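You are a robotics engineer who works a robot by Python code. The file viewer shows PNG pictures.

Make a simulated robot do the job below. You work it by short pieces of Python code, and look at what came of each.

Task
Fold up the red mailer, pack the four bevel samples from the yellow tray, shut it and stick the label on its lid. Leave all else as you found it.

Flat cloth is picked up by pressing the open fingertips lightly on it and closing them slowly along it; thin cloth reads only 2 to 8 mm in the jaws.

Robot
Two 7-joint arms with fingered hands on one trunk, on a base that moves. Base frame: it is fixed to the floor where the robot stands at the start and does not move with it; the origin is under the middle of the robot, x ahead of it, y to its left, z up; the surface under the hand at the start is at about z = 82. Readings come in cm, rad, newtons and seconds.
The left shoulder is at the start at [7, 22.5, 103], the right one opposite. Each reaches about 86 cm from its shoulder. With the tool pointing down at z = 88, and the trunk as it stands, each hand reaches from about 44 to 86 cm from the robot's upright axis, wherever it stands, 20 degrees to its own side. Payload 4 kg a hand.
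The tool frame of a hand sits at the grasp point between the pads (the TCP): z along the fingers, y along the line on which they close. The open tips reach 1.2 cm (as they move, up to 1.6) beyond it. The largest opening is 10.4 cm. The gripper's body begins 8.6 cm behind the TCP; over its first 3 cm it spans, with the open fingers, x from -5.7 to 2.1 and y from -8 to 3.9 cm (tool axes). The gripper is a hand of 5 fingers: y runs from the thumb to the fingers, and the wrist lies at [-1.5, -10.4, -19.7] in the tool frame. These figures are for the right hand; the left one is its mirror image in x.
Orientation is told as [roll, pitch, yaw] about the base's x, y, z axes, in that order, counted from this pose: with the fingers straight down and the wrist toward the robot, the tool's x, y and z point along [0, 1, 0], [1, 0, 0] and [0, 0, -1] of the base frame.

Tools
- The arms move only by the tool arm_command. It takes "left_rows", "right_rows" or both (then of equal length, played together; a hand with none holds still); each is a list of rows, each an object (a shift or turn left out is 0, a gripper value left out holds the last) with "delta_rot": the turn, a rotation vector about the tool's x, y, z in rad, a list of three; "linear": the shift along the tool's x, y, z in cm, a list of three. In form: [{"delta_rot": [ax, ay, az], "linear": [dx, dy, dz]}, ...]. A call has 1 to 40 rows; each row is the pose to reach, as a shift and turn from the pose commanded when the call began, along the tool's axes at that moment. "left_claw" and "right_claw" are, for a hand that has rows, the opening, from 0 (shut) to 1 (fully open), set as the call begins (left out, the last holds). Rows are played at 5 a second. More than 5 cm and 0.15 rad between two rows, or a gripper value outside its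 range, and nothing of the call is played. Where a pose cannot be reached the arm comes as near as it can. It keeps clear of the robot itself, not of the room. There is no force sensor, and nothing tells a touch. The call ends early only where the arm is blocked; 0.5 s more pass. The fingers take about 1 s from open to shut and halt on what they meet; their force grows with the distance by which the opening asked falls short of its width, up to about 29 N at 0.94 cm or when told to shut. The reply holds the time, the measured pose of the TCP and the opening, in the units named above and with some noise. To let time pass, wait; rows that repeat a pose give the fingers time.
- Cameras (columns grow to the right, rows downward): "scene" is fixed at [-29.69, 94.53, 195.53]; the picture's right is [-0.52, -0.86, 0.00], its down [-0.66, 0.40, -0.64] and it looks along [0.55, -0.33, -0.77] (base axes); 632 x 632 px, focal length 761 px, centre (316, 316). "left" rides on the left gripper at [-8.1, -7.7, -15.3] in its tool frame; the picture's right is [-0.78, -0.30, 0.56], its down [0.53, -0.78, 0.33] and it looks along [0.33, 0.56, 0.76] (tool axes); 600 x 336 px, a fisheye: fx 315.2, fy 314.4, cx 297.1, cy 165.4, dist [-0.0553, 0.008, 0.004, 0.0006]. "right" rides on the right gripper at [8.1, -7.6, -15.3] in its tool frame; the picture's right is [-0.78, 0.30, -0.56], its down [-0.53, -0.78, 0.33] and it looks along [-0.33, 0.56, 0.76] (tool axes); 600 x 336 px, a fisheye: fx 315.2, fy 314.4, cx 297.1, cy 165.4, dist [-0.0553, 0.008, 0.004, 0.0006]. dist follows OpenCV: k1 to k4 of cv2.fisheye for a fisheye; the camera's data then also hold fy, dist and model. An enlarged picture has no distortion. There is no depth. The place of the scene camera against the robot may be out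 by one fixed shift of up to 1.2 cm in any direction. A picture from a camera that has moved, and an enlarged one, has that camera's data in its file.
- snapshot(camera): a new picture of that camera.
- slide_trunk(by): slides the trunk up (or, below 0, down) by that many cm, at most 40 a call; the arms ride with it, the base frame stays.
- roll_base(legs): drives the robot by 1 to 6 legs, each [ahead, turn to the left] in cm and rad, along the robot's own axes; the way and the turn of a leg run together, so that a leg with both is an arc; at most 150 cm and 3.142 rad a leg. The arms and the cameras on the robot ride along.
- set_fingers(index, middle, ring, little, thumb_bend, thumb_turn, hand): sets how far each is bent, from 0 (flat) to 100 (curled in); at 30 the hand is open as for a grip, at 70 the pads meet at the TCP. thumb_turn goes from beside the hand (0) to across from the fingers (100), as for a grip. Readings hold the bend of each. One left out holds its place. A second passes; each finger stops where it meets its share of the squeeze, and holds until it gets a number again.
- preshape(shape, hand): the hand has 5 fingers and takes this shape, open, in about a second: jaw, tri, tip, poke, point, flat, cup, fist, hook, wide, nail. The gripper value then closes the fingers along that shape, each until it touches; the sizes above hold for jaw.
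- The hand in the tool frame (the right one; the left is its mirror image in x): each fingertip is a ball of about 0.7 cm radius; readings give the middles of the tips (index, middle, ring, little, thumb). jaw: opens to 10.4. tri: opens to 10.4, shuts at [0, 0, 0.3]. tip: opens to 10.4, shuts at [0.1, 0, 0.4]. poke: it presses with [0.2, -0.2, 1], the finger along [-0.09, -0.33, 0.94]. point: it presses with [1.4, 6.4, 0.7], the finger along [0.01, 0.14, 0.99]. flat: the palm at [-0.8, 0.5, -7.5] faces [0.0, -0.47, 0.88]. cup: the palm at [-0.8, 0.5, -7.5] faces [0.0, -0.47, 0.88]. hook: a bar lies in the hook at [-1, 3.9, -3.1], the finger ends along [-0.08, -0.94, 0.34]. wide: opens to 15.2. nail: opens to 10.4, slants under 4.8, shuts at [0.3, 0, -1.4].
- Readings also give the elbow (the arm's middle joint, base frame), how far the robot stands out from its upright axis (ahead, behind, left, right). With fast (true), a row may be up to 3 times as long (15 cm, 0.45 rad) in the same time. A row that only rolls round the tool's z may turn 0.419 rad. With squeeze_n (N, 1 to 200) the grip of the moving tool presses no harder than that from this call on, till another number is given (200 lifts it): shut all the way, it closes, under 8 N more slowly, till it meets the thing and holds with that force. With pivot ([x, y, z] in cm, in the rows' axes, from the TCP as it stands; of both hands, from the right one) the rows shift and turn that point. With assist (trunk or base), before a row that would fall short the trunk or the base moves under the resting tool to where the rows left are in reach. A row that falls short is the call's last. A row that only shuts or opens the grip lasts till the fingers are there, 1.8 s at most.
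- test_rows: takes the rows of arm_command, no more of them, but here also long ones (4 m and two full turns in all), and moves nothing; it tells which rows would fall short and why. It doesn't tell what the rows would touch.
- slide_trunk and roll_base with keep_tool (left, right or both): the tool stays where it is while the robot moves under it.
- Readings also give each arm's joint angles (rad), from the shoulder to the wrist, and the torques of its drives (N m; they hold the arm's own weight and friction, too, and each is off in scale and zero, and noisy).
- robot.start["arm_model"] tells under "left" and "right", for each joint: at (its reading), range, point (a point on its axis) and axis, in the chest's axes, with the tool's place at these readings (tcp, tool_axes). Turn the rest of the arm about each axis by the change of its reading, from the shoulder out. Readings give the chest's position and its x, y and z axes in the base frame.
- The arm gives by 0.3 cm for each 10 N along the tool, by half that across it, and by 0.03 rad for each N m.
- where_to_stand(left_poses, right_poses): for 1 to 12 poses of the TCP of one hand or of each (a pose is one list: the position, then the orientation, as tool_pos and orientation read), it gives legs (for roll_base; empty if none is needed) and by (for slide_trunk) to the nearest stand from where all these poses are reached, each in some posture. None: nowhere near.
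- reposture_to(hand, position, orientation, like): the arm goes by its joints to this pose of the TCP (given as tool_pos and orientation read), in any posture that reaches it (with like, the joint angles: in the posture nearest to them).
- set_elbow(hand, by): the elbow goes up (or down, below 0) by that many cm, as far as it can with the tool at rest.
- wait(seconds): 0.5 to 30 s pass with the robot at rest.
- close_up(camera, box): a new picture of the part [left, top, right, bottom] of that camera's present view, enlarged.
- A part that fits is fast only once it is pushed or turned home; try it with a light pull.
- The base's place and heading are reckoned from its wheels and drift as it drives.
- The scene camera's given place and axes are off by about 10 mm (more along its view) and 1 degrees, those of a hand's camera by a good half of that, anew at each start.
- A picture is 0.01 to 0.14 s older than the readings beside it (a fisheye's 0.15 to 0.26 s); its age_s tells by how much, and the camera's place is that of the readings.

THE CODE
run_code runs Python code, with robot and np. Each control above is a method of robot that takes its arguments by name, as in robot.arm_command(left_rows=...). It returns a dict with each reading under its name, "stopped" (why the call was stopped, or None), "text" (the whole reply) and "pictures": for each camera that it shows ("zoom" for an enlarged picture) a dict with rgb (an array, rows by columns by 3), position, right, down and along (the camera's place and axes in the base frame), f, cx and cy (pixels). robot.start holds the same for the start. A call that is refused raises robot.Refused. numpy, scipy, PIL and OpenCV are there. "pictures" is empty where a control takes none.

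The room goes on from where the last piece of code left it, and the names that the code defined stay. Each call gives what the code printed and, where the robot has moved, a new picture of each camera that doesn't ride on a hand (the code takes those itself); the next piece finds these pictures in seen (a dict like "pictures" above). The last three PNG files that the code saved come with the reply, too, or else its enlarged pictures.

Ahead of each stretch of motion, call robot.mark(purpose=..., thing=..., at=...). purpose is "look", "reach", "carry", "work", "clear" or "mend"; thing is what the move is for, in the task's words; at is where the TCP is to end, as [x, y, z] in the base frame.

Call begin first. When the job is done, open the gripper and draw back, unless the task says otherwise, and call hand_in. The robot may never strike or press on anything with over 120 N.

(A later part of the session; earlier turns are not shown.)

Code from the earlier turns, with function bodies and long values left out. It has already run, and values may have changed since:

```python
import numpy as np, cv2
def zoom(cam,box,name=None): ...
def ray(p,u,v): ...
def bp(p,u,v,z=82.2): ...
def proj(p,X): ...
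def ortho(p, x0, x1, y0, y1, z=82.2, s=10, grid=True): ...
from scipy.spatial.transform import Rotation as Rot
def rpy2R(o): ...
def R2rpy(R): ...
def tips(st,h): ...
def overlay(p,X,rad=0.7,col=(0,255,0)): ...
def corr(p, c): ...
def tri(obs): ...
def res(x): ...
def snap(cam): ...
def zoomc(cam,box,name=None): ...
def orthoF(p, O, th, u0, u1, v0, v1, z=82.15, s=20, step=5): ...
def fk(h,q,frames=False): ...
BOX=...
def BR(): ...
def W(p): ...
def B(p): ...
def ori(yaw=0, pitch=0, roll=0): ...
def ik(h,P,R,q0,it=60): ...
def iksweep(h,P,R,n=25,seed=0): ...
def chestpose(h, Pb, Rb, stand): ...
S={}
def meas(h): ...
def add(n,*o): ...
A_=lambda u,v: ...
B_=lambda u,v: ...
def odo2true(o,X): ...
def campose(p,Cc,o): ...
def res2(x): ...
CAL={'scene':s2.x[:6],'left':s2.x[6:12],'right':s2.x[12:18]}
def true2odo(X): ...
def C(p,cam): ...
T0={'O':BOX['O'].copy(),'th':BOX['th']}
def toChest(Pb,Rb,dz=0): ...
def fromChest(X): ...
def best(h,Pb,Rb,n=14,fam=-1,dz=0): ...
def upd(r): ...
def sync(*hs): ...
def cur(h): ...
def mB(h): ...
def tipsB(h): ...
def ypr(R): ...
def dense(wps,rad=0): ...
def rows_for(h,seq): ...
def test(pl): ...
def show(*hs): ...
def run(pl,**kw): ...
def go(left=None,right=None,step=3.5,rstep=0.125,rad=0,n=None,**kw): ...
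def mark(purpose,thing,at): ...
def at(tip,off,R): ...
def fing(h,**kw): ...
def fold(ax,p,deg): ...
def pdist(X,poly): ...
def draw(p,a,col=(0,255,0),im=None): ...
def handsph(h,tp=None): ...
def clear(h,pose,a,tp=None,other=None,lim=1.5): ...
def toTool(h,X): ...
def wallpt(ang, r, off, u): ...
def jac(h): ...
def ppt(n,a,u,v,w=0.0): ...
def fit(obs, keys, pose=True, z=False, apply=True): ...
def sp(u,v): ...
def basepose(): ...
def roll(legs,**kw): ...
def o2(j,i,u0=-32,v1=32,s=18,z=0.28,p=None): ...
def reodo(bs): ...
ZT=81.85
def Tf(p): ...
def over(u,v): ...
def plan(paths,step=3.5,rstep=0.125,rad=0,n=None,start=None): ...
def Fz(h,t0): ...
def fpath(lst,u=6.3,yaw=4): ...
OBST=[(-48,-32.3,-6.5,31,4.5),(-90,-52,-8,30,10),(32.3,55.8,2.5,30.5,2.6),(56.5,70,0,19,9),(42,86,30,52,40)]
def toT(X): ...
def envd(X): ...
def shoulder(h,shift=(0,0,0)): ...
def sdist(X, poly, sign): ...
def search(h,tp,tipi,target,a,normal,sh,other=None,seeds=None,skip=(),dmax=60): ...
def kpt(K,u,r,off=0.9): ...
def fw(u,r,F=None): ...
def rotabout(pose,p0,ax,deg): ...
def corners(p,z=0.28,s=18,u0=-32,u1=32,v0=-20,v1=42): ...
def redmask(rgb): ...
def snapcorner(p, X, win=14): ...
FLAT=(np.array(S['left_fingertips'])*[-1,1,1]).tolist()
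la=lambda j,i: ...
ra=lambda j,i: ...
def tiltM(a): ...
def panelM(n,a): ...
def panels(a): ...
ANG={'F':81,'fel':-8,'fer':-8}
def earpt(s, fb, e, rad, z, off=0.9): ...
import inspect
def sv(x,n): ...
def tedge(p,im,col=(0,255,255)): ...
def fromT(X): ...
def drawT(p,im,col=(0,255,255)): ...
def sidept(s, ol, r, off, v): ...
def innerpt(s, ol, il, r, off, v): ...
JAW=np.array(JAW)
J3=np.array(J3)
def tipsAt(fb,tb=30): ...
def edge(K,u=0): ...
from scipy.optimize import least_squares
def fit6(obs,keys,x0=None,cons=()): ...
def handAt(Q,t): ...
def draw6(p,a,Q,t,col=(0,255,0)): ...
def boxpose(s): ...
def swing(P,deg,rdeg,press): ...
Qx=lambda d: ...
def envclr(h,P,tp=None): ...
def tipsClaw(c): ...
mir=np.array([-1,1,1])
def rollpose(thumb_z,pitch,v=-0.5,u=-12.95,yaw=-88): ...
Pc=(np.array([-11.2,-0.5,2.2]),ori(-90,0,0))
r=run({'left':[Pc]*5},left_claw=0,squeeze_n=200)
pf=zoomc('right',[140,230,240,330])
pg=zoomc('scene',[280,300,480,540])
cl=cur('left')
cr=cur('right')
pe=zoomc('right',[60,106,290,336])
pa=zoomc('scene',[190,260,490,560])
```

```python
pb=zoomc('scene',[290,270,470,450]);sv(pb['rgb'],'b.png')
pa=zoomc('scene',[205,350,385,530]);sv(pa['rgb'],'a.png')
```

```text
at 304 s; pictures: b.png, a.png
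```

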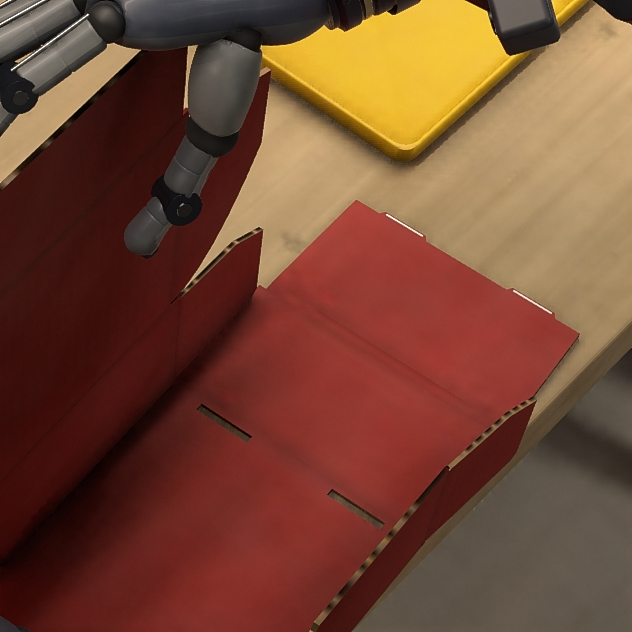

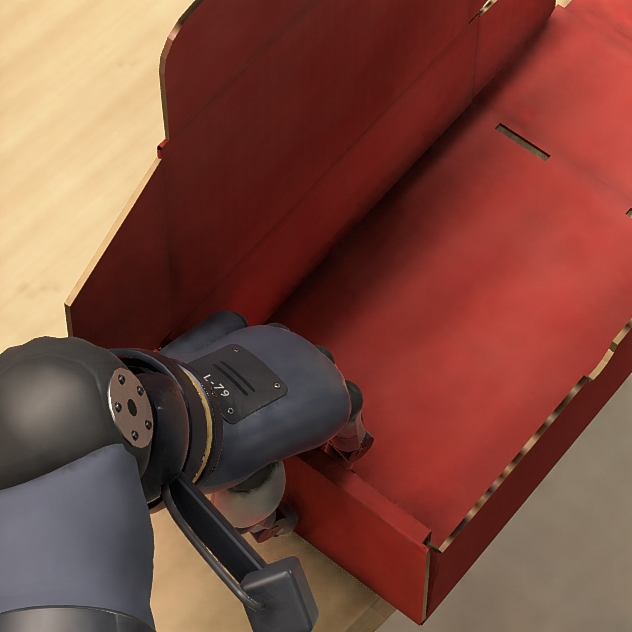

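```python
ANG.update(ol=90,il=180,fel=90,kel=90,F=87)
obs=[(pb,'ir',27.65,7.1,0.14,357,200),(pb,'ir',27.65,-7.1,0.14,578,335),(pb,'or',19.75,7.8,0.14,261,286),(pb,'base',11.25,5.6,0.14,195,409),(pb,'base',11.7,5.6,0.14,202,403),(pb,'base',11.25,-2.4,0.14,327,494),(pb,'base',11.7,-2.4,0.14,333,488),
(pb,'ker',19.05,13.45,0.14,262,229),(pb,'fer',19.05,-13.45,0,535,400),(pb,'F',11.85,-15.2,0,446,467),(pb,'fr',17.6,27.25,0.14,270,70),
(pa,'F',-11.85,-15.2,0,443,549),(pa,'ol',-12.03,-7.8,-0.14,423,623),(pa,'ol',-19.75,-7.8,-0.14,426,548),(pa,'fl',-17.6,27.25,0.14,70,306),(pa,'L',-11.1,30.2,0.14,163,145),(pa,'T',-9.35,36.9,0.14,175,38),
(pe,'fl',-17.6,27.25,0.14,397,156),(pe,'L',-11.1,30.2,0.14,462,165),(pe,'T',-9.35,36.9,0.14,497,65),(pe,'base',-11.47,-5.6,0.14,158,534),(pe,'F',-11.85,-15.2,0,80,461)]
fit(obs,['F','K','L','T','fl','fr','fer','ker','ol','ir'])
print(Tf([0,0,0]),np.degrees(BOX['th']-T0['th']));show('left','right')
print(OBST)
```

```text
shift [1.099 0.638 0.   ] turn 6.16 {'F': 86.0, 'K': 86.3, 'L': 6.0, 'T': -0.2, 'fl': 7.4, 'fr': 1.2, 'fer': -6.6, 'ker': 1.8, 'ol': 88.9, 'ir': 5.8} res [0.26 0.11 0.34 0.28 0.29 0.17 0.2  0.2  0.   0.12 0.09 0.15 0.3  0.31 0.26 0.23 0.82 0.22 0.22 0.34 0.45 0.34]
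[ 2.157 -7.262  0.   ] 6.185994004335378
left TCP [-12.29   0.13   2.02] ypr [-95.8  -0.1   0.2] err [-0.01  0.06  0.32] [0.2 0.1 0.4] open 1.66 bend [64.0, 65.0, 65.0, 64.0, 74.0, 100.0]
   q [0.471, 0.824, -0.791, 1.813, 1.405, -1.161, -0.948] tau [9.19, 4.54, 4.93, 3.37, 0.13, 0.62, -0.04] elbow [-44. -20.  23.]
   tips [[-10.78, -0.67, 1.7], [-10.57, 1.07, 1.82], [-10.5, 2.59, 2.13], [-10.2, 4.17, 3.19], [-12.53, -0.05, 1.99]]
right TCP [ 1.37  6.72 26.55] ypr [54.5 37.  21.7] err [-0.09 -0.18  0.15] [-0.1  0.   0. ] open 7.4 bend [38.0, 42.0, 42.0, 32.0, 43.0, 99.0]
   q [0.672, 0.485, -0.668, 1.918, 1.29, -0.82, 0.021] tau [13.9, 0.96, 5.87, 3.75, 0.2, 1.11, 0.05] elbow [ 39. -22.  21.]
   tips [[-1.79, 9.48, 29.21], [-0.53, 10.39, 28.2], [0.58, 11.66, 27.99], [1.87, 13.27, 29.44], [3.57, 3.83, 23.84]]
[(-48.3, -32.3, -6.5, 28.3, 4.0), (-95, -57, -8, 26, 8), (32.3, 55.8, 2.5, 30.5, 2.6), (56.5, 70, 0, 19, 9), (42, 86, 30, 52, 40), (-90, -44, 30, 52, 35)]
at 304 s; pictures: none, as the robot has not moved
```

```python
Lhold=(np.array([-4.0,-0.8,1.35]),ori(-90,0,0))
sh=np.array([27,-36,43.])
a=dict(ANG);a['L']=5
import time;t0=time.time()
for name,tp,ti,seeds in[('flatIdx',FLAT,0,[(135,0,0),(90,10,0),(60,0,20)]),('jawIdx',J3,0,[(90,40,0),(45,20,30),(0,0,50)]),('jawTh',J3,4,[(135,30,0),(170,10,-30),(90,20,0)])]:
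    for e in(0,45,90,140):
        a['ker']=e;tg_=earpt(1,1,e,5.6,2.2);nrm=np.array([np.sin(np.radians(e)),np.cos(np.radians(e)),0])
        o=search('right',np.array(tp),ti,tg_,a,nrm,sh,other=(Lhold,JAW),seeds=seeds,skip=('ker',))
        print(name,e,tg_.round(1),[(x[1].round(0).tolist(),x[2]) for x in o[:2]])
print(time.time()-t0)
```

```text
flatIdx 0 [17.4  8.6  2.2] [([152.0, -34.0, -13.0], (np.float64(0.1), np.float64(51.6), {})), ([152.0, -32.0, -16.0], (np.float64(0.1), np.float64(51.7), {}))]
flatIdx 45 [16.4  4.3  2.2] [([100.0, -18.0, -37.0], (np.float64(0.08), np.float64(38.2), {})), ([100.0, -18.0, -37.0], (np.float64(0.08), np.float64(38.2), {}))]
flatIdx 90 [12.7  2.1  2.2] [([46.0, -7.0, -20.0], (np.float64(0.06), np.float64(31.5), {})), ([44.0, -6.0, -16.0], (np.float64(0.06), np.float64(31.7), {}))]
flatIdx 140 [8.1 3.4 2.2] [([15.0, -8.0, 3.0], (np.float64(0.07), np.float64(33.4), {})), ([16.0, -10.0, -5.0], (np.float64(0.07), np.float64(33.8), {}))]
jawIdx 0 [17.4  8.6  2.2] [([84.0, 6.0, 10.0], (np.float64(0.11), np.float64(53.7), {})), ([83.0, -2.0, 13.0], (np.float64(0.11), np.float64(54.2), {}))]
jawIdx 45 [16.4  4.3  2.2] [([40.0, 9.0, 0.0], (np.float64(0.07), np.float64(37.4), {})), ([42.0, 4.0, 0.0], (np.float64(0.08), np.float64(37.9), {}))]
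jawIdx 90 [12.7  2.1  2.2] [([-4.0, 7.0, 16.0], (np.float64(0.07), np.float64(33.6), {})), ([-5.0, 6.0, 16.0], (np.float64(0.07), np.float64(33.6), {}))]
jawIdx 140 [8.1 3.4 2.2] [([-11.0, 5.0, 22.0], (np.float64(0.07), np.float64(35.9), {})), ([-12.0, 5.0, 22.0], (np.float64(0.07), np.float64(35.9), {}))]
jawTh 0 [17.4  8.6  2.2] [([47.0, 1.0, 20.0], (np.float64(0.1), np.float64(50.2), {})), ([44.0, 0.0, 20.0], (np.float64(0.1), np.float64(50.0), {}))]
jawTh 45 [16.4  4.3  2.2] [([-1.0, 6.0, 28.0], (np.float64(0.08), np.float64(39.1), {})), ([32.0, 42.0, 22.0], (np.float64(0.09), np.float64(42.2), {}))]
jawTh 90 [12.7  2.1  2.2] [([12.0, 28.0, 47.0], (np.float64(0.08), np.float64(40.5), {})), ([210.0, -11.0, -59.0], (np.float64(0.71), np.float64(57.6), {'fr': ('palm', 1.0), 'or': ('indexT', 0.4), 'env': ('indexT', 0.4)}))]
jawTh 140 [8.1 3.4 2.2] [([135.0, 16.0, -51.0], (np.float64(0.1), np.float64(49.2), {})), ([154.0, 4.0, -54.0], (np.float64(0.1), np.float64(49.7), {}))]
24.841074228286743
at 304 s; pictures: none, as the robot has not moved
```

```python
cr=cur('right');cl=cur('left')
wR=[(cr[0]+[3.0,0,5.0],cr[1]),(np.array([14,5.5,34.0]),ori(62,25,18)),(np.array([25,6.0,24.0]),ori(72,10,12))]
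plR=plan({'right':wR},rad=3,step=3)
print([clear('right',p,ANG,lim=1.0) for p in plR['right']])
n=len(plR['right'])
def lturn(s): 
    P=rotabout((cl[0]+[0,0,0.3*min(1,s*3)],cl[1]),[-11.7,0,0],[0,0,1],-9*s);return (P[0]+np.array([0,0.7,0])*s,P[1])
plR['left']=[lturn(max(0,(i-2)/(n-3))) for i in range(n)]
print(n,test(plR)[:40])
mark('carry','red mailer',plR['left'][-1][0])
run(plR);show('left','right')
BOX['O']=W(lturn(1)[0]-cl[0]+rotabout((np.zeros(3),np.eye(3)),[-11.7,0,0],[0,0,1],-9)[0]*[1,1,0]-(rotabout(cl,[-11.7,0,0],[0,0,1],-9)[0]-cl[0]));BOX['O'][2]=ZT;BOX['th']-=np.radians(9)
pa=zoomc('scene',[190,260,490,560]);sv(draw(pa,ANG),'a.png')
pe=snap('right');sv(draw(pe,ANG),'c.png')
```

```text
[[], [], [], [], [], [], [], [], [], [], [], []]
12 every row is in reach
left fingertips at
left TCP [-12.5    1.01   2.18] ypr [-104.8   -0.1    0.2] err [-0.23  0.15  0.18] [0.2 0.  0.4] open 1.43 bend [63.0, 66.0, 67.0, 65.0, 74.0, 100.0]
   q [0.536, 0.784, -0.812, 1.724, 1.48, -1.262, -1.126] tau [11.41, 4.09, 5.47, 4.25, 0.71, 0.23, 0.01] elbow [-43. -17.  23.]
   tips [[-11.07, -0.04, 1.89], [-10.78, 1.71, 1.94], [-10.51, 3.22, 2.24], [-9.79, 4.67, 3.35], [-12.71, 0.89, 2.09]]
right TCP [25.01  5.86 24.12] ypr [71.8  9.8 12.1] err [ 0.01 -0.14  0.12] [-0.1 -0.2 -0.2] open 7.12 bend [42.0, 42.0, 42.0, 42.0, 43.0, 99.0]
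   q [0.937, 0.731, -0.597, 1.475, 1.778, -1.581, -0.728] tau [16.13, 4.99, 6.39, 3.12, 0.64, 0.55, 0.01] elbow [ 46. -21.  30.]
   tips [[20.72, 6.7, 24.54], [21.3, 8.33, 24.18], [21.79, 9.95, 24.28], [22.44, 11.59, 25.22], [29.14, 4.29, 23.13]]
at 307 s; pictures: scene, a.png, c.png
```

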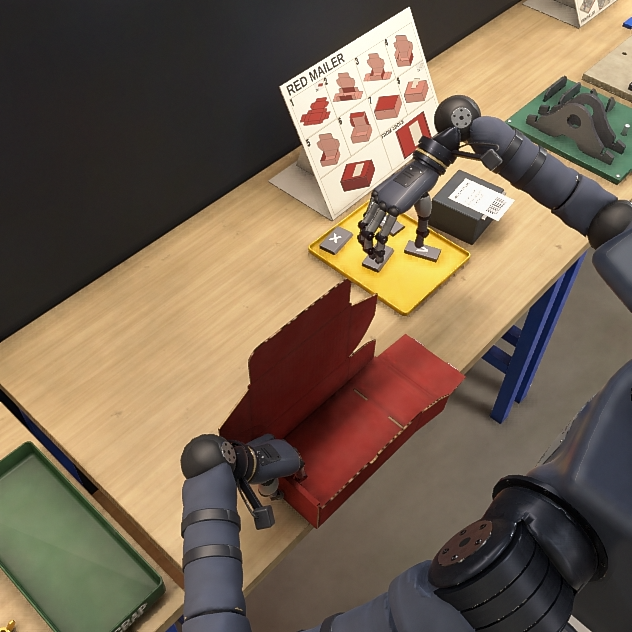

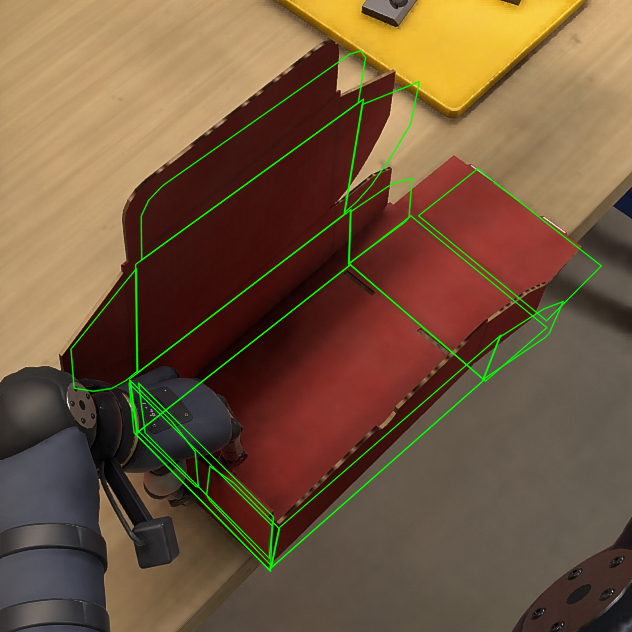

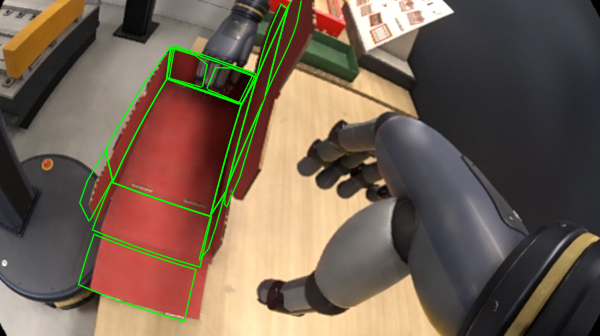

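```python
pb=zoomc('scene',[300,270,480,450]);sv(pb['rgb'],'b.png')
pa=zoomc('scene',[205,350,385,530]);sv(pa['rgb'],'a.png')
pe=zoomc('right',[50,30,340,320]);sv(pe['rgb'],'c.png')
```

```text
at 307 s; pictures: b.png, a.png, c.png
```

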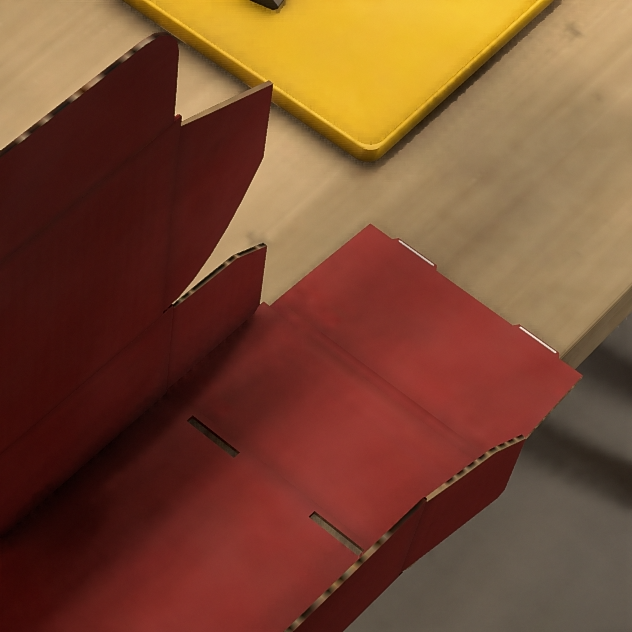

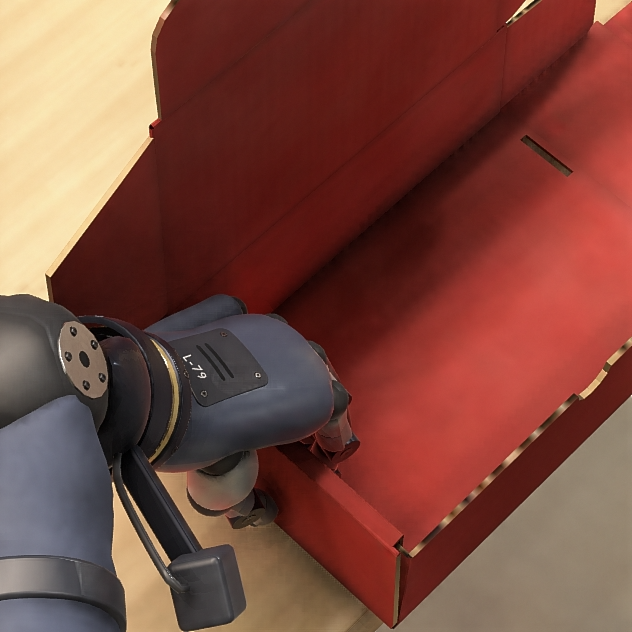

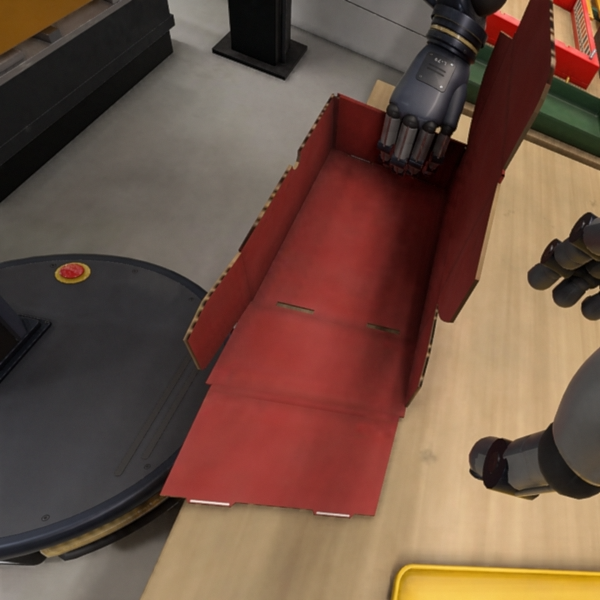

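```python
obs=[(pb,'ir',27.65,7.1,0.14,371,224),(pb,'ir',27.65,-7.1,0.14,582,376),(pb,'or',19.75,7.8,0.14,263,302),(pb,'base',11.25,5.6,0.14,187,421),(pb,'base',11.7,5.6,0.14,194,415),(pb,'base',11.25,-2.4,0.14,308,517),(pb,'base',11.7,-2.4,0.14,315,511),
(pb,'ker',19.05,13.45,0.14,265,245),(pb,'fer',19.05,-13.45,0,524,437),(pb,'F',11.85,-15.2,0,424,499),(pb,'fr',17.6,27.25,0.14,272,84),(pb,'L',11.1,30.2,0.14,179,116),(pb,'T',9.35,36.9,0.14,170,37),
(pa,'F',-11.85,-15.2,0,413,554),(pa,'ol',-12.03,-7.8,-0.14,394,628),(pa,'ol',-19.75,-7.8,-0.14,397,550),(pa,'fl',-17.6,27.25,0.14,52,277),(pa,'L',-11.1,30.2,0.14,155,124),
(pe,'ir',27.65,7.1,0.14,375,515),(pe,'ir',27.65,-7.1,0.14,161,495),(pe,'or',19.75,7.8,0.14,403,418),(pe,'or',19.75,-7.8,0.14,207,383),(pe,'base',11.47,-5.6,0.14,277,304),(pe,'base',11.47,-2.4,0.14,314,312),(pe,'fer',19.05,-13.45,0,186,340),(pe,'F',-11.85,-15.2,0,333,96)]
keys2=['F','K','L','T','fl','fr','fer','ker','ol','ir','or']
aH,QH,tH=fit6(obs,keys2,np.zeros(6))
print((panels(aH)['base']@QH.T+tH).round(2))
def adopt(aH,QH,tH,ks):
    ANG.update({k:aH[k] for k in ks});z=Rot.from_matrix(QH).as_euler('ZYX')[0]
    BOX['O']=W([tH[0],tH[1],0]);BOX['th']=BOX['th']+z;print('T0',Tf([0,0,0]).round(2),round(np.degrees(BOX['th']-T0['th']),1))
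adopt(aH,QH,tH,keys2)
def overh():
    print([(u,round(float(-13.38+0.017*Tf([u,-7.8,0])[0]-Tf([u,-7.8,0])[1]),1)) for u in(-12,0,12,20,27)])
overh();show('left')
```

```text
t [-0.2  0.8  0.3] zyx [ 2.7  0.4 -0.4] {'F': 85.6, 'K': 83.5, 'L': 9.3, 'T': 0.3, 'fl': 9.6, 'fr': 1.8, 'fer': -6.2, 'ker': 2.4, 'ol': 90.3, 'ir': 1.5, 'or': 0.3} [0.15 0.23 0.24 0.2  0.19 0.1  0.06 0.07 0.15 0.19 0.06 0.12 0.09 0.15 0.09 0.07 0.08 0.24 0.26 0.16 0.33 0.15 0.26 0.25 0.13 0.68]
[[-11.86  -7.44   0.55]
 [ 12.11  -6.3    0.39]
 [ 11.38   8.98   0.28]
 [-12.59   7.84   0.43]]
T0 [ 1.93 -7.62  0.  ] -0.1
[(-12, 1.8), (0, 2.1), (12, 2.3), (20, 2.4), (27, 2.6)]
left TCP [-12.31  -0.     2.18] ypr [-98.5  -0.1   0.2] err [-0.24  0.13  0.18] [0.2 0.  0.4] open 1.43 bend [63.0, 66.0, 67.0, 65.0, 74.0, 100.0]
   q [0.536, 0.784, -0.812, 1.724, 1.48, -1.262, -1.126] tau [11.41, 4.09, 5.47, 4.25, 0.71, 0.23, 0.01] elbow [-41. -22.  23.]
   tips [[-10.77, -0.89, 1.89], [-10.68, 0.88, 1.94], [-10.57, 2.41, 2.24], [-10.02, 3.93, 3.35], [-12.51, -0.14, 2.09]]
at 307 s; pictures: none, as the robot has not moved
```

```python
cl=cur('left');P=rotabout(cl,[-11.7,0,0],[0,0,1],-3.6);P=(P[0]+[0,0,-0.25],P[1])
mark('carry','red mailer',P[0])
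go(left=[P],n=3)
mark('clear','red mailer left wall',P[0]+[1.5,0,9])
run({'left':[(P[0]+[0.2,0,0.3],P[1]),(P[0]+[0.6,0,1.2],P[1]),(P[0]+[0.9,0,2.5],P[1])]},left_claw=0.55)
BOX['O']=W(rotabout((np.zeros(3),np.eye(3)),[-11.7,0,0],[0,0,1],-3.3)[0]);BOX['th']-=np.radians(3.3)
show('left')
pe=zoomc('right',[160,30,280,150]);sv(pe['rgb'],'c.png')
pa=zoomc('scene',[190,260,490,560]);sv(draw(pa,ANG),'a.png')
pf=snap('left');sv(pf['rgb'],'b.png')
```

```text
left TCP [-11.37  -0.1    4.22] ypr [-99.1  -0.2  -0.1] err [-0.2  -0.03 -0.03] [-0.   0.2  0. ] open 4.6 bend [48.0, 50.0, 54.0, 51.0, 55.0, 100.0]
   q [0.586, 0.766, -0.819, 1.744, 1.501, -1.332, -1.124] tau [12.14, 4.35, 5.96, 3.91, 0.81, 0.23, 0.04] elbow [-39. -23.  23.]
   tips [[-7.9, -1.32, 3.75], [-7.96, 0.46, 3.92], [-8.13, 2.01, 4.24], [-7.35, 3.59, 5.42], [-14.29, 0.32, 3.85]]
at 309 s; pictures: scene, c.png, a.png, b.png
```

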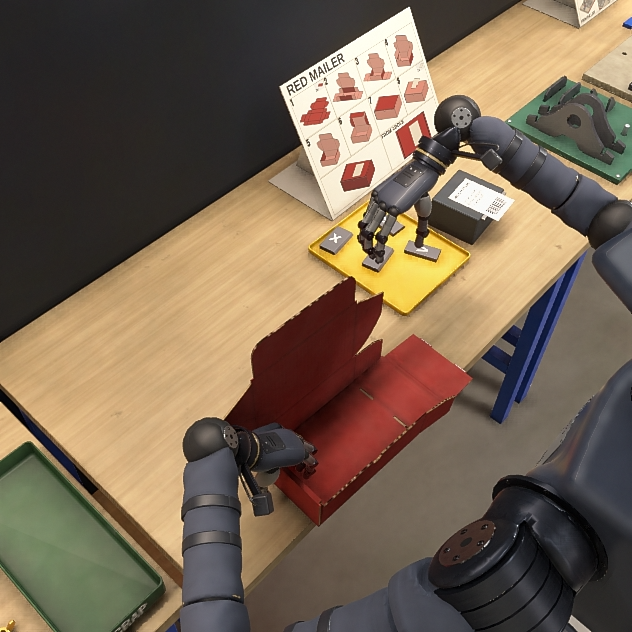

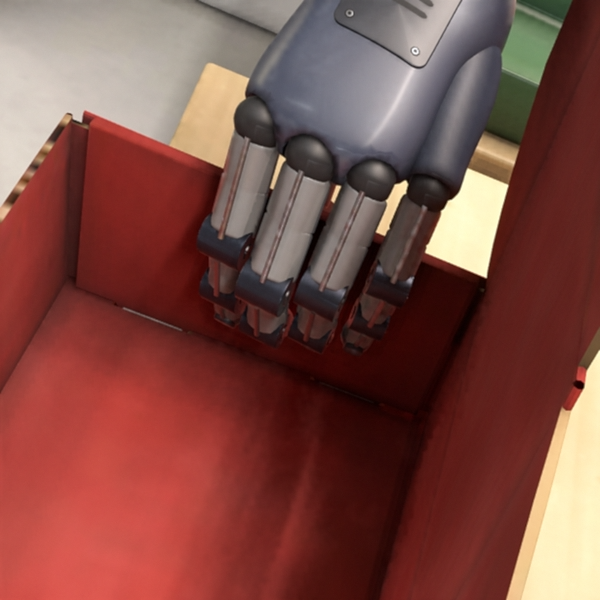

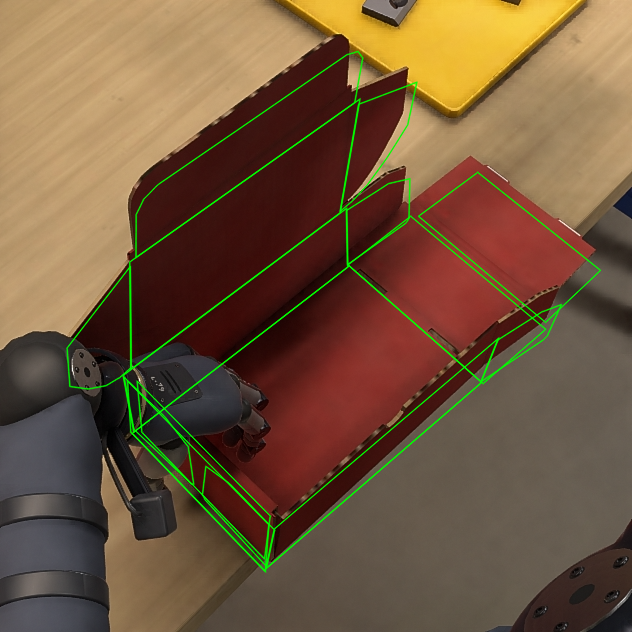

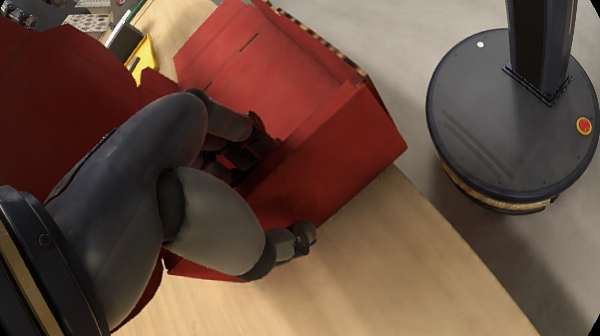

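```python
cl=cur('left')
wL=[(cl[0]+[0.5,0,6.0],ori(-95,0,0)),(np.array([-5.2,0.3,11.2]),ori(-90,0,0))]
mark('reach','red mailer left wall',wL[-1][0])
go(left=wL,rad=2,step=3,left_claw=1.0);show('left')
pf=snap('left');sv(draw(pf,ANG),'b.png')
pa=zoomc('scene',[225,380,385,540]);sv(pa['rgb'],'a.png')
pb=zoomc('scene',[300,270,480,450]);sv(pb['rgb'],'c.png')
```

```text
left TCP [-5.31  0.64 11.27] ypr [-89.9  -0.1   0.2] err [-0.11  0.34  0.07] [0.2 0.1 0.1] open 10.38 bend [30.0, 30.0, 30.0, 30.0, 30.0, 97.0]
   q [0.693, 0.686, -0.817, 1.902, 1.398, -1.353, -0.714] tau [12.8, 2.32, 6.11, 4.12, 0.49, 0.57, 0.08] elbow [-37. -19.  24.]
   tips [[0.55, 0.04, 11.07], [0.64, 1.78, 10.89], [0.7, 3.37, 11.23], [0.34, 4.91, 13.18], [-11.18, 0.58, 11.07]]
at 310 s; pictures: scene, b.png, a.png, c.png
```

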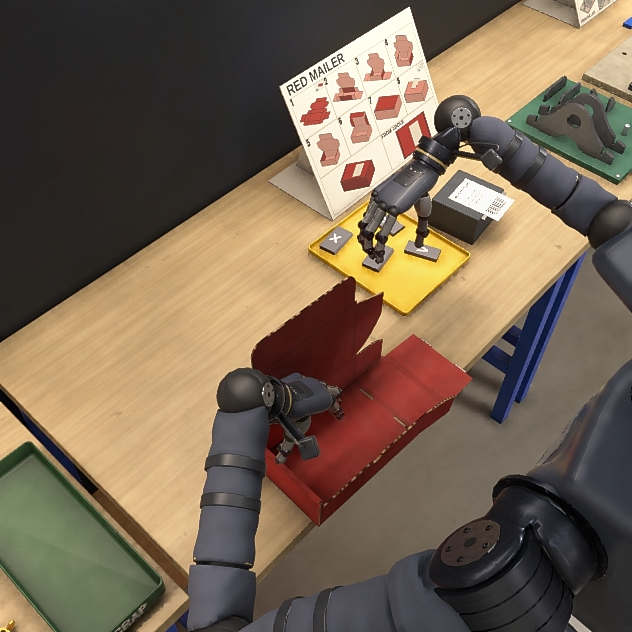

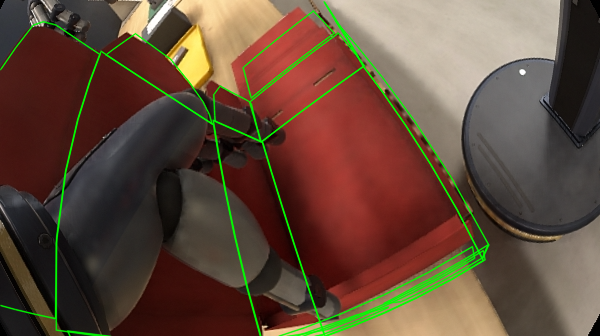

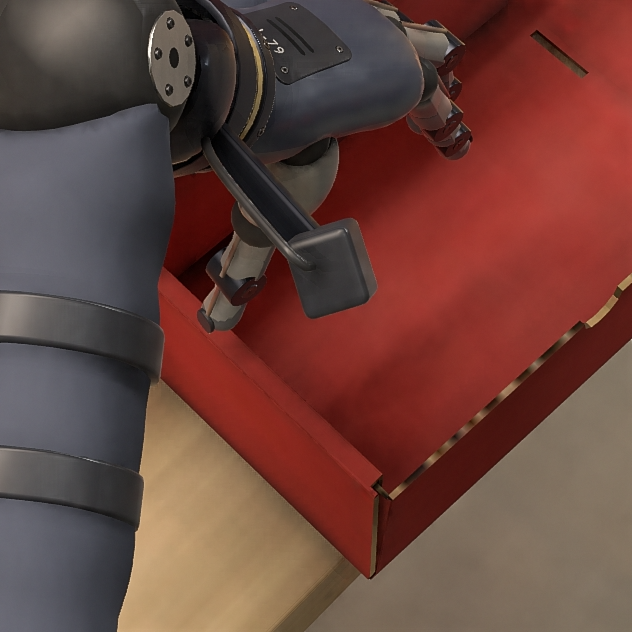

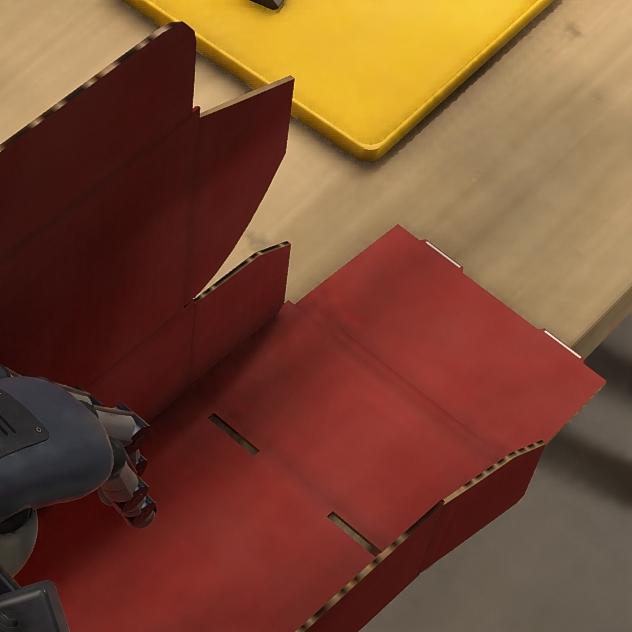

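```python
pe=zoomc('right',[50,30,340,320]);sv(pe['rgb'],'c.png')
pg=zoomc('left',[290,136,490,336]);sv(pg['rgb'],'b.png')
obs=[(pb,'ir',27.65,7.1,0.14,398,224),(pb,'ir',27.65,-7.1,0.14,606,381),(pb,'or',19.75,7.8,0.14,288,301),(pb,'base',11.25,5.6,0.14,207,417),(pb,'base',11.7,5.6,0.14,214,412),(pb,'base',11.25,-2.4,0.14,327,516),(pb,'base',11.7,-2.4,0.14,334,511),
(pb,'ker',19.05,13.45,0.14,290,243),(pb,'fer',19.05,-13.45,0,543,443),(pb,'F',11.85,-15.2,0,442,502),(pb,'fr',17.6,27.25,0.14,294,79),(pb,'L',11.1,30.2,0.14,198,108),(pb,'T',9.35,36.9,0.14,187,26),
(pa,'F',-11.85,-15.2,0,392,497),(pa,'ol',-12.03,-7.8,-0.14,369,578),(pa,'ol',-19.75,-7.8,-0.14,374,492)]
fit(obs,['F','K','L','T','fr','fer','ker','ir'])
print(Tf([0,0,0]),np.degrees(BOX['th']-T0['th']));overh();show('left','right')
sv(draw(pe,ANG),'c.png');sv(draw(pg,ANG),'b.png')
```

```text
shift [0.84  0.665 0.   ] turn 1.65 {'F': 84.9, 'K': 78.1, 'L': 15.3, 'T': -1.4, 'fr': 3.4, 'fer': -5.4, 'ker': 7.6, 'ir': 4.0} res [0.03 0.02 0.09 0.14 0.12 0.11 0.15 0.05 0.02 0.11 0.03 0.11 0.06 0.09 0.06 0.19]
[ 2.773 -7.654  0.   ] -1.7383111092494443
[(-12, 1.5), (0, 2.1), (12, 2.7), (20, 3.1), (27, 3.4)]
left TCP [-6.13  0.13 11.27] ypr [-91.6  -0.1   0.2] err [-0.1   0.34  0.07] [0.2 0.1 0.1] open 10.38 bend [30.0, 30.0, 30.0, 30.0, 30.0, 97.0]
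   q [0.693, 0.686, -0.817, 1.902, 1.398, -1.353, -0.714] tau [12.8, 2.32, 6.11, 4.12, 0.49, 0.57, 0.08] elbow [-39. -19.  24.]
   tips [[-0.29, -0.64, 11.07], [-0.15, 1.1, 10.89], [-0.04, 2.68, 11.23], [-0.36, 4.24, 13.18], [-12.0, 0.24, 11.07]]
right TCP [23.34  9.65 24.11] ypr [79.7  9.8 12.1] err [ 0.03 -0.11  0.11] [-0.1 -0.2 -0.2] open 7.12 bend [42.0, 42.0, 42.0, 42.0, 43.0, 99.0]
   q [0.937, 0.731, -0.597, 1.477, 1.778, -1.581, -0.726] tau [15.9, 4.23, 6.45, 2.62, 0.74, 0.49, 0.0] elbow [ 48. -15.  30.]
   tips [[18.98, 9.89, 24.53], [19.32, 11.57, 24.17], [19.59, 13.25, 24.27], [20.01, 14.96, 25.21], [27.65, 8.66, 23.12]]
at 310 s; pictures: c.png, b.png
```

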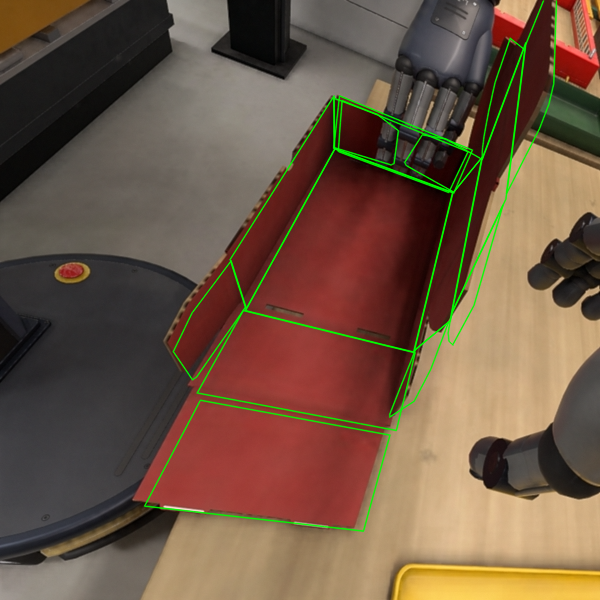

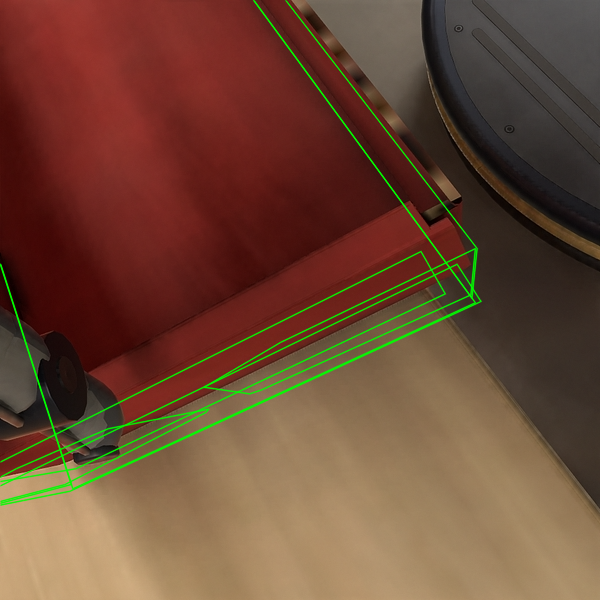

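```python
ANG.update(K=85,L=7,ker=1.5,fr=1.5)
obs2=obs+[(pe,'ir',27.65,7.1,0.14,357,528),(pe,'ir',27.65,-7.1,0.14,133,499),(pe,'or',19.75,7.8,0.14,392,426),(pe,'or',19.75,-7.8,0.14,188,385),(pe,'base',11.47,-5.6,0.14,266,306),(pe,'base',11.47,-2.4,0.14,304,315),(pe,'fer',19.05,-13.45,0,165,341),(pe,'F',-11.85,-15.2,0,330,97),(pe,'fr',17.6,27.25,0,468,283),
(pg,'F',-11.85,-15.2,0,457,201),(pg,'ol',-19.75,-7.8,-0.14,452,220),(pg,'il',-20.25,-7.35,-0.14,410,201),(pf,'base',11.47,-5.6,0.14,333,72),(pf,'base',11.47,-2.4,0.14,314,86),(pf,'ir',27.65,7.1,0.14,232,68)]
aH,QH,tH=fit6(obs2,keys2,np.zeros(6))
print((panels(aH)['base']@QH.T+tH).round(2))
print(tri([(pa,374,492),(pg,452,220)]))
print(B(bp(pg,452,220,ZT+8.0)),B(bp(pg,410,201,ZT+8.0)),B(bp(pg,95,365,ZT+8.0)))
```

```text
t [-0.1 -0.4  0.4] zyx [ 0.1 -0.3 -0.1] {'F': 86.4, 'K': 87.3, 'L': 2.0, 'T': 3.3, 'fl': 9.6, 'fr': 3.6, 'fer': -7.4, 'ker': -0.4, 'ol': 97.9, 'ir': 3.7, 'or': -1.6} [0.18 0.25 0.23 0.26 0.21 0.14 0.12 0.19 0.33 0.21 0.21 0.09 0.19 0.13 0.28 1.02 0.27 0.34 0.21 0.3  0.25 0.21 0.05 0.66 0.17 1.34 0.19 0.15 0.72
 0.66 0.18]
[[-12.11  -8.04   0.54]
 [ 11.89  -7.99   0.65]
 [ 11.86   7.31   0.63]
 [-12.14   7.26   0.52]]
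[13.662 66.296 89.7  ]
[-11.039  -8.264   8.   ] [-10.282  -7.798   8.   ] [-10.232   1.189   8.   ]
at 310 s; pictures: none, as the robot has not moved
```

```python
ph=zoomc('left',[220,0,380,160]);sv(draw(ph,ANG),'a.png')
pf2=snap('left');im=overlay(pf2,tips(S,'left'));sv(im if im is not None else pf2['rgb'],'b.png')
print('slot scene+R',B(tri([(pb,330.5,513.5),(pe,304,315)])))
print('slot scene+L',B(tri([(pb,330.5,513.5),(pf,314,86)])))
print('slot R+L',B(tri([(pe,304,315),(pf,314,86)])))
print('Fcorner scene+L',B(tri([(pa,392,497),(pg,457,201)])),'scene+R',B(tri([(pa,392,497),(pe,330,97)])))
print(B(pf['position']),B(pe['position']),B(pa['position']))
print(B(bp(pb,330.5,513.5,ZT+0.28)),B(bp(pe,304,315,ZT+0.28)),B(bp(pf,314,86,ZT+0.28)))
```

```text
slot scene+R [11.336 -2.797  0.659]
slot scene+L [10.345 -3.179  2.565]
slot R+L [11.756 -2.8    1.34 ]
Fcorner scene+L [-11.101  -8.417   7.351] scene+R [-11.646  -8.489   7.61 ]
[-14.208  -7.601  25.934] [32.111  2.893 39.74 ] [-49.131 -42.183 113.68 ]
[11.489 -2.541  0.28 ] [11.197 -2.97   0.28 ] [12.871 -2.581  0.28 ]
at 310 s; pictures: a.png, b.png
```

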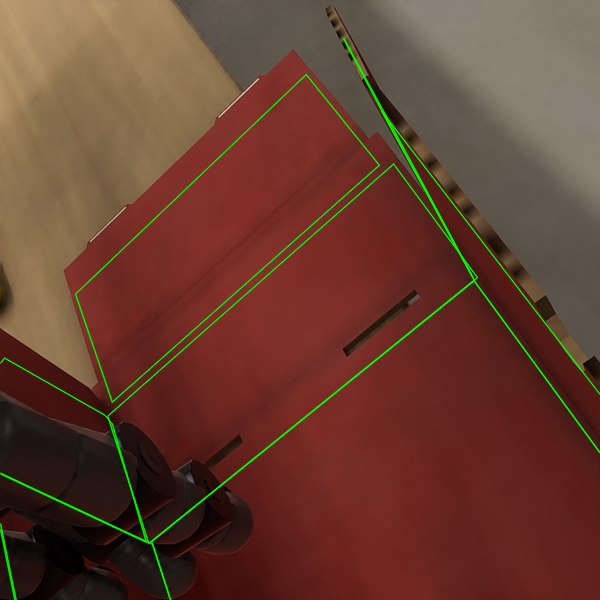

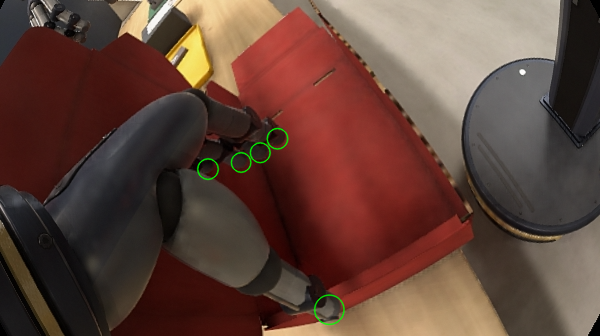

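```python
im=overlay(pa,tips(S,'left'));sv(im,'a.png')
pk=zoomc('scene',[340,190,460,310]);sv(overlay(pk,tips(S,'right')),'b.png')
pm=zoomc('right',[50,30,340,320]);sv(overlay(pm,tips(S,'left')),'c.png')
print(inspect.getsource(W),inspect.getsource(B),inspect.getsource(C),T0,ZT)
```

```text
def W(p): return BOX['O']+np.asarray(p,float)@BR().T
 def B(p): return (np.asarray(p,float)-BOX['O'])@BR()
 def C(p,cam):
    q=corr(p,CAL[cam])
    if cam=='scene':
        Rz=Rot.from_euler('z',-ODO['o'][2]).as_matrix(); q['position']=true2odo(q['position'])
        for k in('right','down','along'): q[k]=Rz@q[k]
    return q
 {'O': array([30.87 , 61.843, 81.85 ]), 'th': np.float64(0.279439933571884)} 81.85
at 310 s; pictures: a.png, b.png, c.png
```

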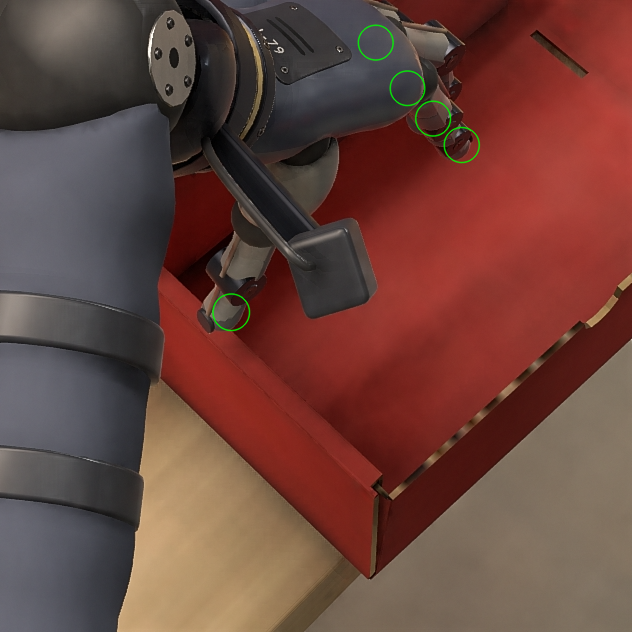

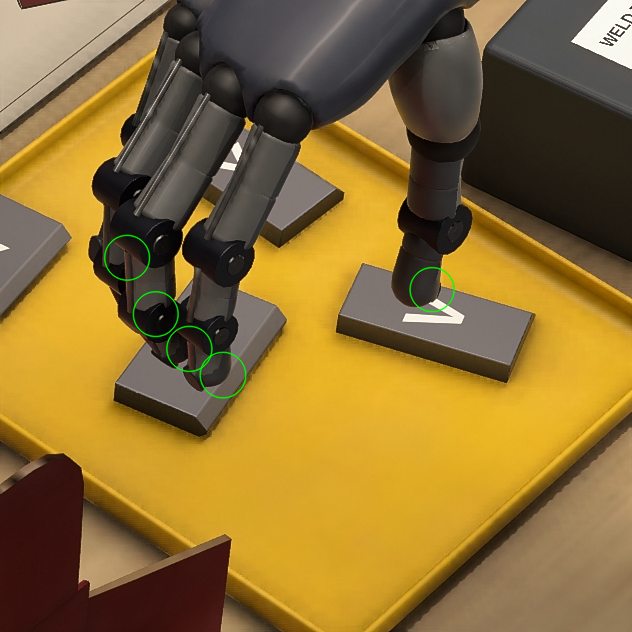

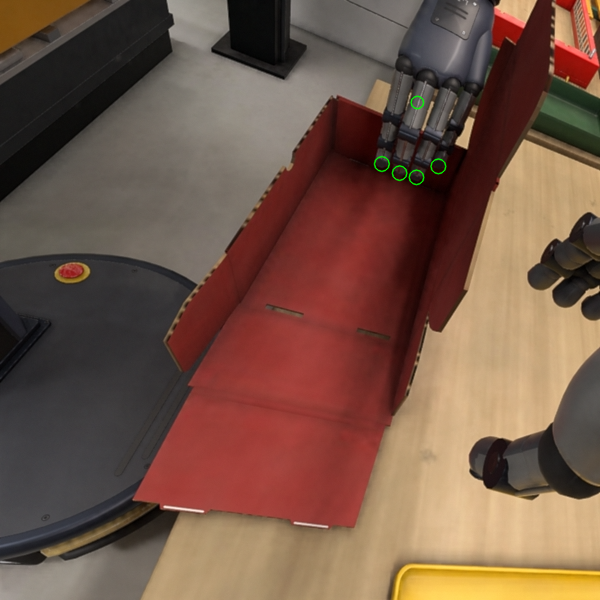

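```python
tl=np.array(tips(S,'left'));tr=np.array(tips(S,'right'))
ob=[(pa,tl[4],222,315),(pa,tl[0],456,147),(pk,tr[4],417,284),(pk,tr[0],209,367)]
def f(x):
    return np.concatenate([(proj(p,X-np.r_[x,0])[0]-[a_,b_])*((X-p['position'])@p['along'])/p['f'] for p,X,a_,b_ in ob])
s=least_squares(f,[0,0]);print(s.x@BR()[:2,:2],s.fun.round(2))
SH=np.r_[s.x,0]
_C0=C
def C(p,cam):
    q=_C0(p,cam)
    if cam=='scene': q['position']=q['position']+SH
    return q
for p in(pa,pb): p['position']=p['position']+SH
ZT=82.08;BOX['O'][2]=ZT;T0['O']=T0['O']+SH;T0['O'][2]=ZT
ANG.update(ol=90,il=180)
obs3=[o for o in obs2 if o[0] is not pg and o[0] is not pf and o[1]!='fr']
fit(obs3,['F','K','L','T','fer','ker','ir'])
print(Tf([0,0,0]),np.degrees(BOX['th']-T0['th']));overh();show('left','right')
print(B(bp(pg,452,220,ZT+7.95)),B(bp(pg,410,201,ZT+7.95)),B(bp(pg,95,365,ZT+7.95)))
```

```text
[ 0.229 -0.276] [-0.02 -0.16 -0.15 -0.13  0.11  0.13  0.06  0.2 ]
shift [-0.011 -0.422  0.   ] turn -0.17 {'F': 85.7, 'K': 79.7, 'L': 12.8, 'T': -0.4, 'fer': -6.0, 'ker': 5.4, 'ir': 6.4} res [0.08 0.08 0.2  0.24 0.23 0.2  0.22 0.11 0.13 0.08 0.09 0.07 0.21 0.13 0.04 0.05 0.17 0.18 0.33 0.19 0.22 0.43 0.52]
[ 2.527 -7.792  0.   ] -1.9120906025825368
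[(-12, 1.6), (0, 2.2), (12, 2.9), (20, 3.3), (27, 3.6)]
left TCP [-6.12  0.53 11.04] ypr [-91.4  -0.1   0.2] err [-0.1   0.34  0.07] [0.2 0.1 0.1] open 10.38 bend [30.0, 30.0, 30.0, 30.0, 30.0, 97.0]
   q [0.693, 0.686, -0.817, 1.902, 1.398, -1.353, -0.714] tau [12.8, 2.32, 6.11, 4.12, 0.49, 0.57, 0.08] elbow [-39. -19.  23.]
   tips [[-0.28, -0.22, 10.84], [-0.14, 1.52, 10.66], [-0.04, 3.1, 11.0], [-0.36, 4.66, 12.95], [-11.99, 0.62, 10.84]]
right TCP [23.32 10.14 23.88] ypr [79.9  9.8 12.1] err [ 0.03 -0.11  0.11] [-0.1 -0.2 -0.2] open 7.12 bend [42.0, 42.0, 42.0, 42.0, 43.0, 99.0]
   q [0.937, 0.731, -0.597, 1.477, 1.778, -1.581, -0.726] tau [15.9, 4.23, 6.45, 2.62, 0.74, 0.49, 0.0] elbow [ 48. -14.  29.]
   tips [[18.96, 10.37, 24.3], [19.3, 12.05, 23.94], [19.56, 13.73, 24.04], [19.97, 15.44, 24.98], [27.64, 9.16, 22.89]]
[-11.035  -7.869   7.95 ] [-10.286  -7.405   7.95 ] [-10.264   1.491   7.95 ]
at 310 s; pictures: none, as the robot has not moved
```

```python
ANG.update(K=86.5,L=5,ker=1,ir=3,T=1)
for px in[(374,492),(163,298),(382,474),(166,269)]: print(px,B(bp(pa,*px,ZT+7.95)).round(2))
for px in[(369,578),(163,381)]: print(px,B(bp(pa,*px,ZT+0.1)).round(2))
print(CAL)
raw=robot.snapshot(camera='left')['pictures']['left'];raw.update({k:np.array(raw[k]) for k in('position','right','down','along')})
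print(B(bp(raw,333,72,ZT+0.28)),B(bp(raw,314,86,ZT+0.28)), B(bp(pf,314,86,ZT+0.28)))
pq=zoomc('left',[270,236,370,336]);sv(overlay(pq,tips(S,'left')),'a.png')
```

```text
(374, 492) [-11.98  -7.79   7.95]
(163, 298) [-12.24   3.84   7.95]
(382, 474) [-11.25  -7.48   7.95]
(166, 269) [-11.28   4.72   7.95]
(369, 578) [-11.96  -7.72   0.1 ]
(163, 381) [-12.11   4.37   0.1 ]
{'scene': array([ 0.555, -0.5  ,  0.413, -0.003,  0.006, -0.02 ]), 'left': array([ 0.129,  0.602,  0.428, -0.001, -0.003,  0.003]), 'right': array([ 0.265, -0.489, -0.215, -0.007, -0.011, -0.009])}
[13.427 -5.4    0.28 ] [13.489 -2.522  0.28 ] [12.647 -2.166  0.28 ]
at 310 s; pictures: a.png
```

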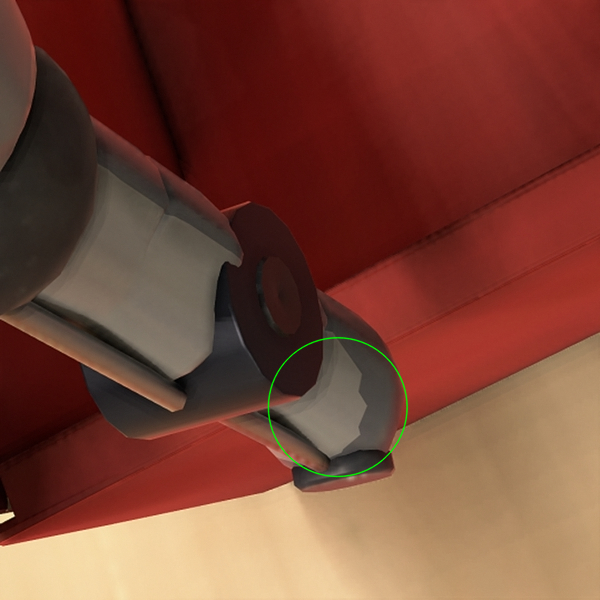

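```python
RL=ori(-90,0,0);LT=JAW[4]*mir
tL0=np.array(S['left_joint torques'])
Pp=at([-11.6,-0.2,8.05],LT,RL)
mark('work','red mailer left wall',Pp[0])
go(left=[at([-11.6,-0.1,9.3],LT,RL),Pp,Pp],step=0.8);show('left');print(Fz('left',tL0))
pa=zoomc('scene',[245,410,365,530]);sv(draw(pa,ANG),'a.png')
```

```text
left TCP [-5.9  -0.03  8.54] ypr [-89.8  -0.3   0.2] err [-0.19  0.22  0.3 ] [0.2 0.3 0.2] open 10.38 bend [30.0, 30.0, 30.0, 30.0, 30.0, 97.0]
   q [0.639, 0.686, -0.838, 1.902, 1.342, -1.297, -0.712] tau [10.87, 2.76, 4.47, 3.56, 0.21, 0.29, 0.04] elbow [-38. -20.  22.]
   tips [[-0.04, -0.62, 8.31], [0.04, 1.12, 8.14], [0.11, 2.71, 8.47], [-0.25, 4.25, 10.43], [-11.94, 0.02, 8.41]]
4.9
at 312 s; pictures: scene, a.png
```

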